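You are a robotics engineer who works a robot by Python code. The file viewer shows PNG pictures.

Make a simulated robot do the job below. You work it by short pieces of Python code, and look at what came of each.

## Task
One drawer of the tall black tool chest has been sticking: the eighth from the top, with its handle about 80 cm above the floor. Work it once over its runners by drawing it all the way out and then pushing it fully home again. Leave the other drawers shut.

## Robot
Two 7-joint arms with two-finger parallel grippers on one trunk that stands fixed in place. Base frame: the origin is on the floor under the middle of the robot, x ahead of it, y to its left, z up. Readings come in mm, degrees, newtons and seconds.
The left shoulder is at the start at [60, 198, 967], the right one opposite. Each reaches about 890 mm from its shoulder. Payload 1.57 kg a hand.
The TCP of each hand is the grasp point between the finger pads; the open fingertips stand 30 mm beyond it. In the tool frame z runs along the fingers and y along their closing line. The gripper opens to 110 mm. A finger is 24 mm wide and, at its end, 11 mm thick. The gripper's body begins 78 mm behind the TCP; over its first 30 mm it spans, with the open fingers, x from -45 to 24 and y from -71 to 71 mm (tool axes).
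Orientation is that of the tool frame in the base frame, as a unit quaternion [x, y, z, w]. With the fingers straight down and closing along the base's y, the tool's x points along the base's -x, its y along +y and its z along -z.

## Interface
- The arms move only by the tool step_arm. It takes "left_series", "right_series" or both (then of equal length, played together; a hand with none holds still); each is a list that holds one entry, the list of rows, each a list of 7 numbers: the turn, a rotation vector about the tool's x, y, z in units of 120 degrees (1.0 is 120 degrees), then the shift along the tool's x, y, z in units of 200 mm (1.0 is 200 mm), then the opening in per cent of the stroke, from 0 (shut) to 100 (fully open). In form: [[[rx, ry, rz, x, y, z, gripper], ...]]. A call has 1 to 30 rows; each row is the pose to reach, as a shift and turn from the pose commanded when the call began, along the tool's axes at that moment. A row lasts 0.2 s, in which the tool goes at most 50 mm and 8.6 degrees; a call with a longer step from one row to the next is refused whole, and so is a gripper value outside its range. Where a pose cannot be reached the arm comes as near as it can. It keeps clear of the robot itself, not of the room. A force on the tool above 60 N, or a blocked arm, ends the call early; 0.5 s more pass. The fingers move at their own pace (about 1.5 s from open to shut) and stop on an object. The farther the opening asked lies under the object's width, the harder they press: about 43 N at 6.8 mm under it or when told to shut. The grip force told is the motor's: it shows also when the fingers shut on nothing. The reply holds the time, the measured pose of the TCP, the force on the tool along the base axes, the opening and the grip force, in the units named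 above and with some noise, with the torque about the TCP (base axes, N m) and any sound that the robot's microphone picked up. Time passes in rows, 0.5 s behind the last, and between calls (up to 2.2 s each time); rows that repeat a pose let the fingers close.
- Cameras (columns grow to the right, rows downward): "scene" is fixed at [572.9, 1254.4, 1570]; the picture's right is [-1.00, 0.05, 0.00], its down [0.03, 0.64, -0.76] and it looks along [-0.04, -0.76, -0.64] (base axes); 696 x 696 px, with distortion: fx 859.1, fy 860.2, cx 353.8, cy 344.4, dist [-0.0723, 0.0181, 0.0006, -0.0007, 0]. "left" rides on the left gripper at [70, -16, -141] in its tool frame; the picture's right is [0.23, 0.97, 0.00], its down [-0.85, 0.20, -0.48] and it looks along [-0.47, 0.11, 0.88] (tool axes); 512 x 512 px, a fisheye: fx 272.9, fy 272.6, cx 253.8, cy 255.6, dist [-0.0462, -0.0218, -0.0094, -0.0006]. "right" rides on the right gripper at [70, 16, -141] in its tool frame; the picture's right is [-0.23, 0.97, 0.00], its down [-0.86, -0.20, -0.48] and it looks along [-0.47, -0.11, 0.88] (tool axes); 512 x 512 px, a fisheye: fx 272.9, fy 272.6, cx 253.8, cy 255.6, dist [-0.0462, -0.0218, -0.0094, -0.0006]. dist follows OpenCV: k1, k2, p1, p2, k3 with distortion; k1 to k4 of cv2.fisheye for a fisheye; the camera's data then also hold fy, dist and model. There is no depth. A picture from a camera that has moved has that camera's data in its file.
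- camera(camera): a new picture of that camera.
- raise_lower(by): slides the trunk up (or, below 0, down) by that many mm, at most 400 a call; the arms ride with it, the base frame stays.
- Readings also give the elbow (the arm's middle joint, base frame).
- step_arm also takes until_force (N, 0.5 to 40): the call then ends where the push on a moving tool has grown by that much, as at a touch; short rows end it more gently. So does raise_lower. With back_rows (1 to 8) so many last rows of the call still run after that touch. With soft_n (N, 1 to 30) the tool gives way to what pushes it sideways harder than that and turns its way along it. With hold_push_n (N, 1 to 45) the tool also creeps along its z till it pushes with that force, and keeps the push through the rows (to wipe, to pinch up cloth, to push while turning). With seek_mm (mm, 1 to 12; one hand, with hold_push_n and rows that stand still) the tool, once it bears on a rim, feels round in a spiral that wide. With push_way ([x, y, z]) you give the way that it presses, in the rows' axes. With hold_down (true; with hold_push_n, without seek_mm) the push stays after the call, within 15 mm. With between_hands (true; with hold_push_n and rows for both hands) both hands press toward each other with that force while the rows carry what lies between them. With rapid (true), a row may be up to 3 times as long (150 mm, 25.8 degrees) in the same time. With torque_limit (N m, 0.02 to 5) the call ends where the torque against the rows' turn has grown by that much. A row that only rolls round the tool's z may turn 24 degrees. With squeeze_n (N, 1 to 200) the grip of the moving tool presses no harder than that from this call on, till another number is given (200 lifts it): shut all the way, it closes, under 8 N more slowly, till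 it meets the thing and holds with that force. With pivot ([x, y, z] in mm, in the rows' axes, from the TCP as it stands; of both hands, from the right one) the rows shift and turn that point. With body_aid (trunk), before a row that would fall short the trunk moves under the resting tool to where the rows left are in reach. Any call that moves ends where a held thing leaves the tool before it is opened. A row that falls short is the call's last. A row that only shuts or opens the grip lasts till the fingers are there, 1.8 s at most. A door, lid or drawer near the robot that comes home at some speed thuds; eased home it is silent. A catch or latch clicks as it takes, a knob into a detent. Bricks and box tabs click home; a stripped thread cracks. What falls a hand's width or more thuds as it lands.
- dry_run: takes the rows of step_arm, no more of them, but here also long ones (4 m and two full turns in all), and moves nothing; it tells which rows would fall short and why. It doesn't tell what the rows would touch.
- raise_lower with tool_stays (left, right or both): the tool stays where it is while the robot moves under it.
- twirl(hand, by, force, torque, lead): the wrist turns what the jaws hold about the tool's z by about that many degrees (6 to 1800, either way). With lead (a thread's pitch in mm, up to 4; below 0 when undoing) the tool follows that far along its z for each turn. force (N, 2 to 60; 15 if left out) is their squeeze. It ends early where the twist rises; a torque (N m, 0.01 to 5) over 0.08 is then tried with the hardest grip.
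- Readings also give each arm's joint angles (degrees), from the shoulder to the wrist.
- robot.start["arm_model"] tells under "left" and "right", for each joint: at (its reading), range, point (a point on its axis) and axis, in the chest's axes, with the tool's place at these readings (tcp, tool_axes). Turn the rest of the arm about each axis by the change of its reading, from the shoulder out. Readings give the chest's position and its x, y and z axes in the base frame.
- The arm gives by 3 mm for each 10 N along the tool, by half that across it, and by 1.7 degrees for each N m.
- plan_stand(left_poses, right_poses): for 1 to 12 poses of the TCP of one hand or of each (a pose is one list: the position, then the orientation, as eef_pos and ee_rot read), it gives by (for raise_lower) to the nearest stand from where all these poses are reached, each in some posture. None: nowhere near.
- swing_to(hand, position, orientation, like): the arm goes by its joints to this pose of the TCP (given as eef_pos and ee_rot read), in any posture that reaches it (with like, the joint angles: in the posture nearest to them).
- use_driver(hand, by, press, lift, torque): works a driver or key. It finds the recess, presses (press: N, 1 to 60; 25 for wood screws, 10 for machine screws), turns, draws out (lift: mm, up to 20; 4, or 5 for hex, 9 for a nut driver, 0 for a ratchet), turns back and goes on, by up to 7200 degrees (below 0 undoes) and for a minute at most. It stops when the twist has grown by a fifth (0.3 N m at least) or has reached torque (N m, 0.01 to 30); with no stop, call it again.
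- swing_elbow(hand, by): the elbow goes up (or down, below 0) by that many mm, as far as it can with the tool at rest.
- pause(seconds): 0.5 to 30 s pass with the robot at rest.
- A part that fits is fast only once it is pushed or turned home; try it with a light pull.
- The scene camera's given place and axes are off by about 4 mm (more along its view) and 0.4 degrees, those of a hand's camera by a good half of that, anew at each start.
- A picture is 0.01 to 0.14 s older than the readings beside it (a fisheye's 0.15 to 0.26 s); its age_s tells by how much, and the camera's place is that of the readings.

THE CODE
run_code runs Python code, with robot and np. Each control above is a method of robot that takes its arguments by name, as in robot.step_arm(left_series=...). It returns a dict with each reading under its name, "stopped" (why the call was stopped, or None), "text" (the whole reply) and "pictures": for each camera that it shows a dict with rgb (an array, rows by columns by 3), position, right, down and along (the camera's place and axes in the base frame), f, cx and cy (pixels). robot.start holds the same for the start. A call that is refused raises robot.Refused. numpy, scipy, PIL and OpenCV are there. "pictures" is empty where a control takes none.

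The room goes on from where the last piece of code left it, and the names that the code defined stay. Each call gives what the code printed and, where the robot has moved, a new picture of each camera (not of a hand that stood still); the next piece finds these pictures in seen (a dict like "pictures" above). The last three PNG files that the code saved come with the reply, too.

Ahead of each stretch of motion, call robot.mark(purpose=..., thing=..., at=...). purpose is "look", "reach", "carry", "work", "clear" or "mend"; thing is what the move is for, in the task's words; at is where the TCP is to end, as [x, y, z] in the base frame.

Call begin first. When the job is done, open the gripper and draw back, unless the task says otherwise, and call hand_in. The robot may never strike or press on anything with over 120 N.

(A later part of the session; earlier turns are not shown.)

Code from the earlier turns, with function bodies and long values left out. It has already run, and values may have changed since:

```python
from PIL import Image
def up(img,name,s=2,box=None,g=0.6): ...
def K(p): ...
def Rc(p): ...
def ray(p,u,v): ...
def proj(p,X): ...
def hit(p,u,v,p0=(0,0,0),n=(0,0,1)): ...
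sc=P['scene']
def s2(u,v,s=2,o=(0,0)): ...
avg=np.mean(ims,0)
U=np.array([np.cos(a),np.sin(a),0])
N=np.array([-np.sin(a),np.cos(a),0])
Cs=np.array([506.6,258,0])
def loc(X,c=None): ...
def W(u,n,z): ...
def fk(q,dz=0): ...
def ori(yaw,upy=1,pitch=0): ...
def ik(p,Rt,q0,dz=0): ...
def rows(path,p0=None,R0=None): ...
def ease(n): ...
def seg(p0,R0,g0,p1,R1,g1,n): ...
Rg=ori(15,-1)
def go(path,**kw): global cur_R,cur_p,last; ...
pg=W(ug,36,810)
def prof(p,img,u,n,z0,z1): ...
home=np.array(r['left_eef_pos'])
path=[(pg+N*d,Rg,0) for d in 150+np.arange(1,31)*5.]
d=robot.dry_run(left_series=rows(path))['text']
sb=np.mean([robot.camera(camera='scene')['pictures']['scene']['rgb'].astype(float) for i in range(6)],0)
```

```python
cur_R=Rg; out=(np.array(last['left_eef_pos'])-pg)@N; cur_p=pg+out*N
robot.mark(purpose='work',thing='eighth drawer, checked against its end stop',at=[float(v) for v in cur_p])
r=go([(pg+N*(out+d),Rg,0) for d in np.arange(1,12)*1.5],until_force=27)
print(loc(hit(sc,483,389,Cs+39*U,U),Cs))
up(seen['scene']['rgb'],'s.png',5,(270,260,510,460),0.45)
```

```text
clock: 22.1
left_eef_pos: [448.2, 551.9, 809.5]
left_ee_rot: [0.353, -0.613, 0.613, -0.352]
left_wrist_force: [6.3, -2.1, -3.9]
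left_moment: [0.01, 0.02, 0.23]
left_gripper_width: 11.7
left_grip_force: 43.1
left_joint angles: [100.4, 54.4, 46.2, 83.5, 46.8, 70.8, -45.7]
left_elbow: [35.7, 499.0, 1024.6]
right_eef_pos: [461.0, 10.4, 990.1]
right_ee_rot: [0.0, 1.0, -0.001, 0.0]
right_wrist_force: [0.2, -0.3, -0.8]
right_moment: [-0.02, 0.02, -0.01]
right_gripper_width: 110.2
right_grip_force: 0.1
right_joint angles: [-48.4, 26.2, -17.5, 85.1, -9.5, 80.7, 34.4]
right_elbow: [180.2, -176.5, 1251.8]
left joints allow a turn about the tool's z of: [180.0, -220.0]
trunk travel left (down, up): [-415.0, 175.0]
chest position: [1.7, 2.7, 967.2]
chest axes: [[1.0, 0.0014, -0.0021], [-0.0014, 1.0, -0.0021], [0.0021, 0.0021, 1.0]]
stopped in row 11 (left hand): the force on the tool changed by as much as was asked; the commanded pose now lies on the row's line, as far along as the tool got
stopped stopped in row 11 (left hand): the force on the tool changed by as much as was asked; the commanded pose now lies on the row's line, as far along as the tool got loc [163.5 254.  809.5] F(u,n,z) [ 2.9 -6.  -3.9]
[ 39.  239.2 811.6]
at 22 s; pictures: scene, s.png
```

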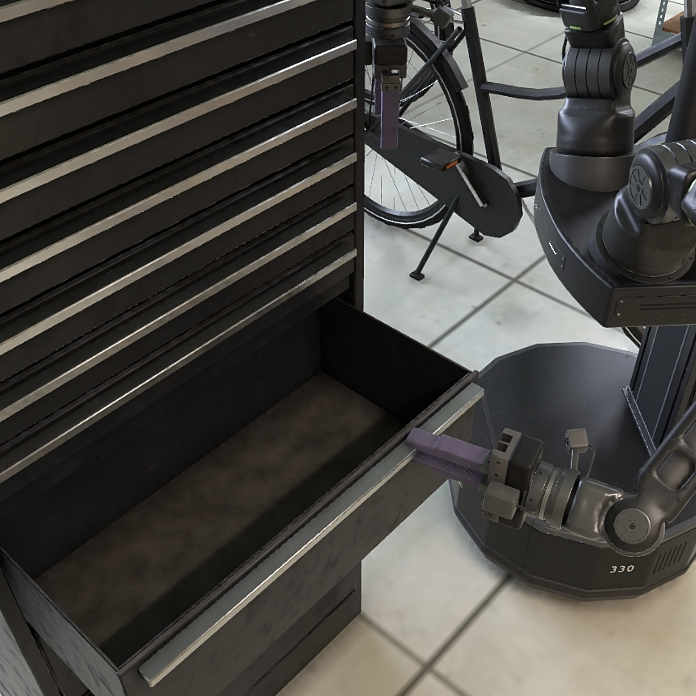

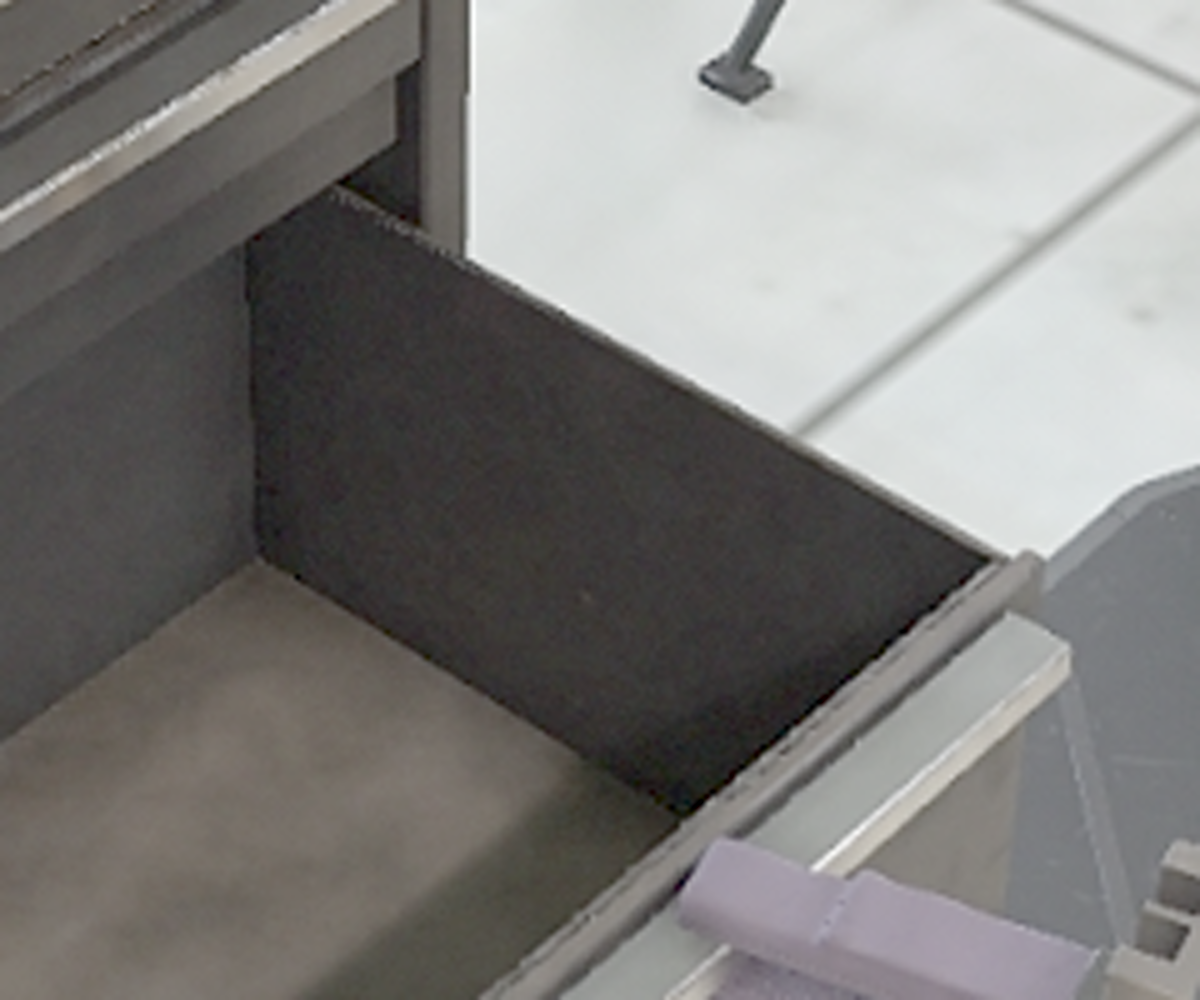

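```python
cur_R=Rg; out=(np.array(last['left_eef_pos'])-pg)@N; cur_p=pg+out*N
robot.mark(purpose='work',thing='eighth drawer, pushed fully home',at=[float(v) for v in home])
r=go(seg(cur_p,Rg,0,pg+22*N,Rg,0,17))
if not r['stopped'] and np.linalg.norm(r['left_wrist_force'])<25:
    r=go([(pg+N*d,Rg,0) for d in np.arange(19,-15,-3.)],until_force=18)
```

```text
clock: 25.9
left_eef_pos: [581.3, 415.5, 810.0]
left_ee_rot: [-0.358, 0.611, -0.61, 0.357]
left_wrist_force: [-3.7, 1.6, -2.6]
left_moment: [0.12, 0.25, 0.07]
left_gripper_width: 11.7
left_grip_force: 42.6
left_joint angles: [88.1, 58.2, 52.9, 96.6, 57.8, 45.2, -57.9]
left_elbow: [96.2, 503.8, 1008.3]
right_eef_pos: [462.8, 10.3, 991.1]
right_ee_rot: [0.0, 1.0, -0.001, 0.001]
right_wrist_force: [0.7, 0.0, 0.5]
right_moment: [-0.02, 0.03, 0.0]
right_gripper_width: 110.2
right_grip_force: 0.1
right_joint angles: [-48.3, 26.2, -17.4, 84.9, -9.4, 80.7, 34.2]
right_elbow: [180.8, -178.1, 1251.4]
left joints allow a turn about the tool's z of: [190.0, -230.0]
trunk travel left (down, up): [-415.0, 175.0]
chest position: [1.5, 2.4, 967.1]
chest axes: [[1.0, 0.0, -0.0016], [0.0, 1.0, -0.0021], [0.0016, 0.0021, 1.0]]
stopped None loc [160.3  63.4 810. ] F(u,n,z) [-1.5  3.8 -2.6]
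clock: 28.6
left_eef_pos: [602.5, 396.5, 810.5]
left_ee_rot: [-0.356, 0.612, -0.611, 0.355]
left_wrist_force: [-19.1, 8.7, -2.1]
left_moment: [0.1, -0.16, -0.29]
left_gripper_width: 11.7
left_grip_force: 42.8
left_joint angles: [85.0, 59.9, 53.6, 96.2, 59.1, 41.9, -59.3]
left_elbow: [110.6, 504.3, 1001.1]
right_eef_pos: [460.8, 10.2, 990.7]
right_ee_rot: [-0.001, 1.0, -0.001, 0.001]
right_wrist_force: [-0.2, 0.5, 0.1]
right_moment: [0.01, -0.01, 0.02]
right_gripper_width: 110.2
right_grip_force: 0.0
right_joint angles: [-48.2, 26.3, -17.5, 84.9, -9.4, 80.7, 34.1]
right_elbow: [177.2, -177.2, 1253.4]
left joints allow a turn about the tool's z of: [190.0, -240.0]
trunk travel left (down, up): [-415.0, 175.0]
chest position: [-0.2, 2.3, 967.1]
chest axes: [[1.0, 0.001, -0.0002], [-0.001, 1.0, -0.0025], [0.0002, 0.0025, 1.0]]
heard: thud
stopped None loc [161.7  35.  810.5] F(u,n,z) [-7.3 19.7 -2.1]
at 29 s; pictures: scene, left
```

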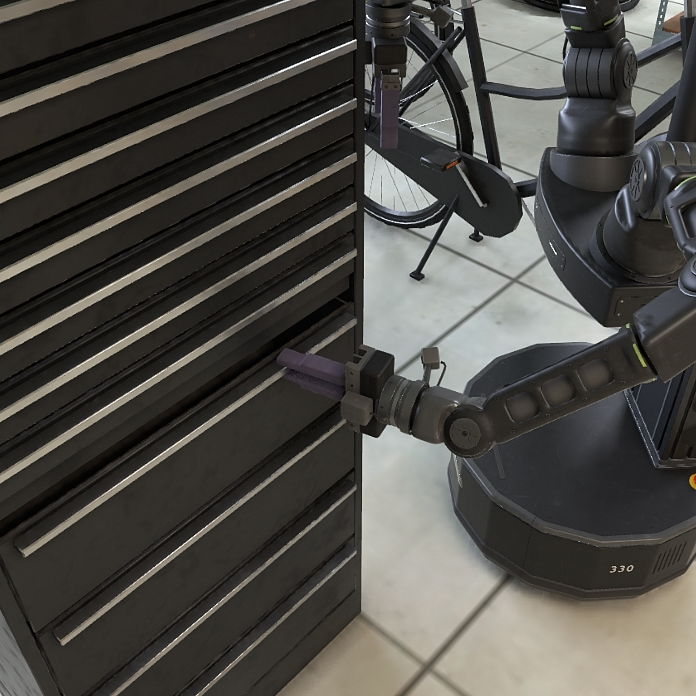

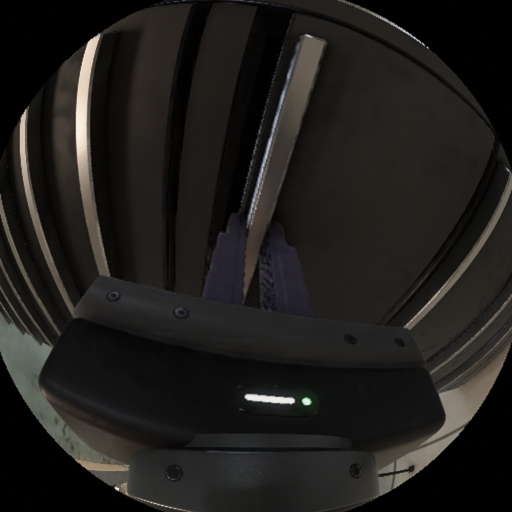

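```python
back=pg-Rg.apply([0,0,130])
robot.mark(purpose='clear',thing='handle of the eighth drawer',at=[float(v) for v in back])
r=go([(pg-7*N,Rg,0),(pg-2*N,Rg,0),(pg-2*N,Rg,40)])
if r['left_gripper_width']>28 and not r['stopped']:
    r=go(seg(cur_p,Rg,40,back,Rg,100,10))
fin=np.mean([robot.camera(camera='scene')['pictures']['scene']['rgb'].astype(float) for i in range(6)],0)
df=np.abs(fin*np.median(avg/np.maximum(fin,1))-avg).mean(2)
Image.fromarray((df*6).clip(0,255).astype(np.uint8)).save('diff.png')
up(np.hstack([avg[490:660,0:130],fin[490:660,0:130]]),'cmp.png',5)
```

```text
clock: 30.4
left_eef_pos: [602.8, 398.5, 812.0]
left_ee_rot: [0.356, -0.61, 0.612, -0.356]
left_wrist_force: [-0.2, 0.8, 0.3]
left_moment: [-0.02, 0.03, 0.01]
left_gripper_width: 43.7
left_grip_force: 0.1
left_joint angles: [85.4, 59.7, 53.7, 96.1, 59.0, 42.5, -58.8]
left_elbow: [111.3, 501.8, 999.9]
right_eef_pos: [462.3, 9.0, 991.1]
right_ee_rot: [0.0, 1.0, -0.001, 0.001]
right_wrist_force: [0.1, -0.5, 0.2]
right_moment: [0.05, -0.01, -0.02]
right_gripper_width: 110.2
right_grip_force: 0.2
right_joint angles: [-48.3, 26.2, -17.4, 85.0, -9.5, 80.7, 34.3]
right_elbow: [180.2, -180.0, 1252.8]
left joints allow a turn about the tool's z of: [190.0, -230.0]
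trunk travel left (down, up): [-415.0, 175.0]
chest position: [1.3, 1.5, 967.7]
chest axes: [[1.0, 0.0, -0.0014], [0.0, 1.0, -0.0015], [0.0014, 0.0015, 1.0]]
stopped None loc [163.4  36.2 812. ] F(u,n,z) [0.4 0.7 0.3]
clock: 32.8
left_eef_pos: [487.5, 462.1, 811.8]
left_ee_rot: [0.355, -0.61, 0.613, -0.355]
left_wrist_force: [0.8, 0.2, -0.7]
left_moment: [-0.02, 0.02, 0.0]
left_gripper_width: 107.7
left_grip_force: 0.0
left_joint angles: [100.5, 52.2, 50.6, 100.5, 53.6, 57.4, -55.7]
left_elbow: [39.0, 501.1, 1037.3]
right_eef_pos: [462.5, 8.9, 991.2]
right_ee_rot: [0.0, 1.0, -0.001, 0.001]
right_wrist_force: [0.0, -0.4, -0.6]
right_moment: [0.0, -0.02, 0.0]
right_gripper_width: 110.2
right_grip_force: 0.0
right_joint angles: [-48.2, 26.3, -17.4, 84.9, -9.5, 80.8, 34.2]
right_elbow: [180.2, -180.0, 1252.8]
left joints allow a turn about the tool's z of: [190.0, -230.0]
trunk travel left (down, up): [-415.0, 175.0]
chest position: [1.0, 1.6, 967.7]
chest axes: [[1.0, 0.0, -0.0011], [0.0, 1.0, -0.0016], [0.0011, 0.0016, 1.0]]
stopped None loc [127.4 162.9 811.8] F(u,n,z) [ 0.7 -0.4 -0.7]
at 33 s; pictures: scene, left, diff.png, cmp.png
```

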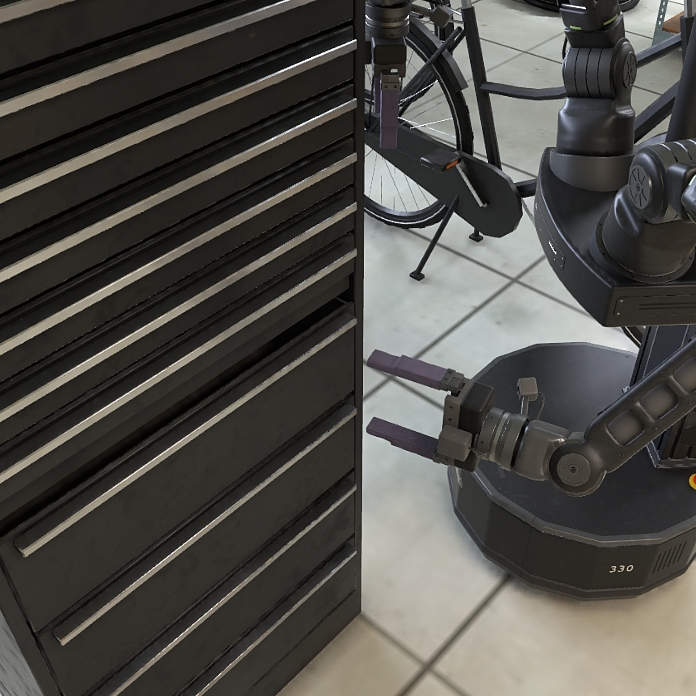

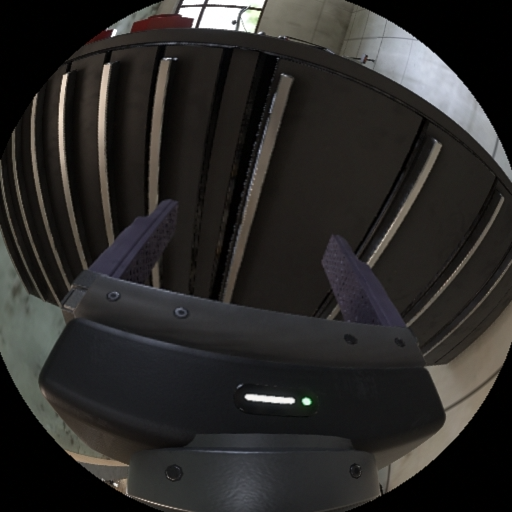

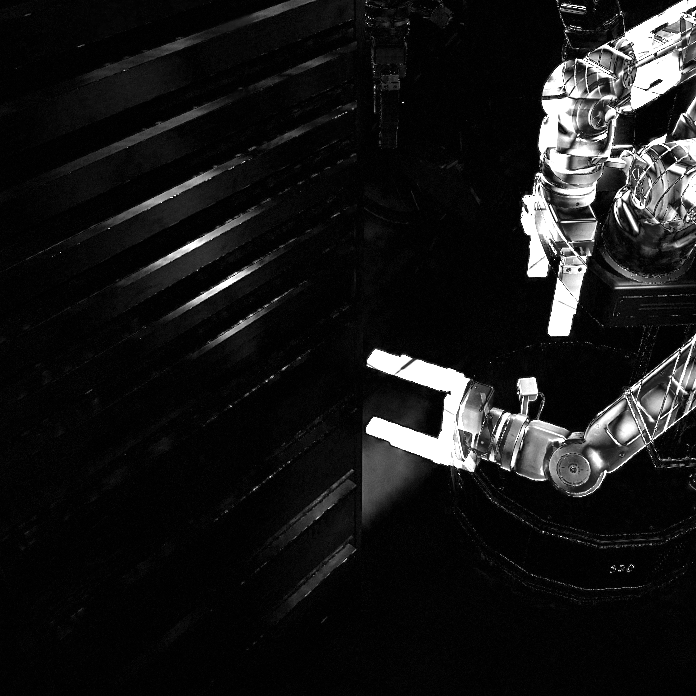

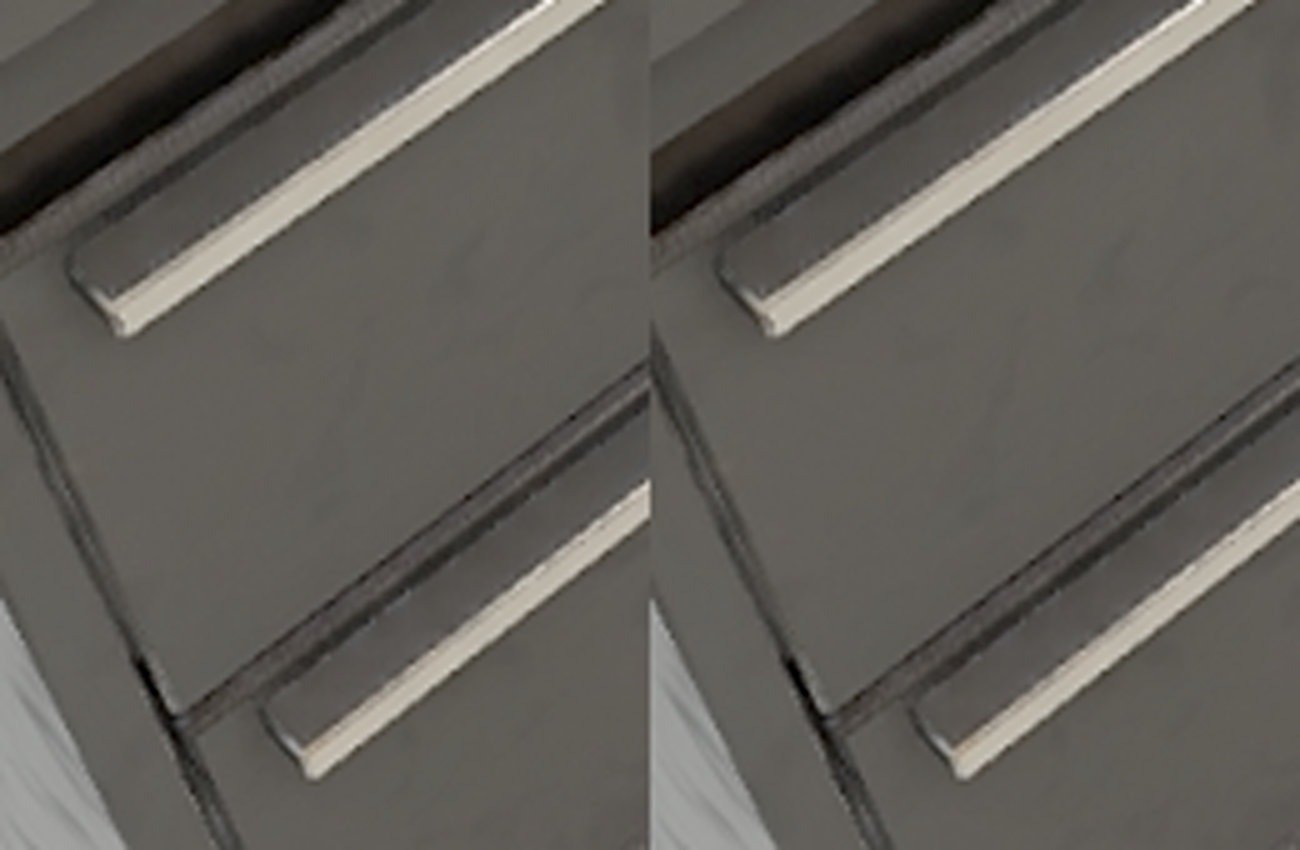

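Request:
hand_in()

```text
Handed in.
```

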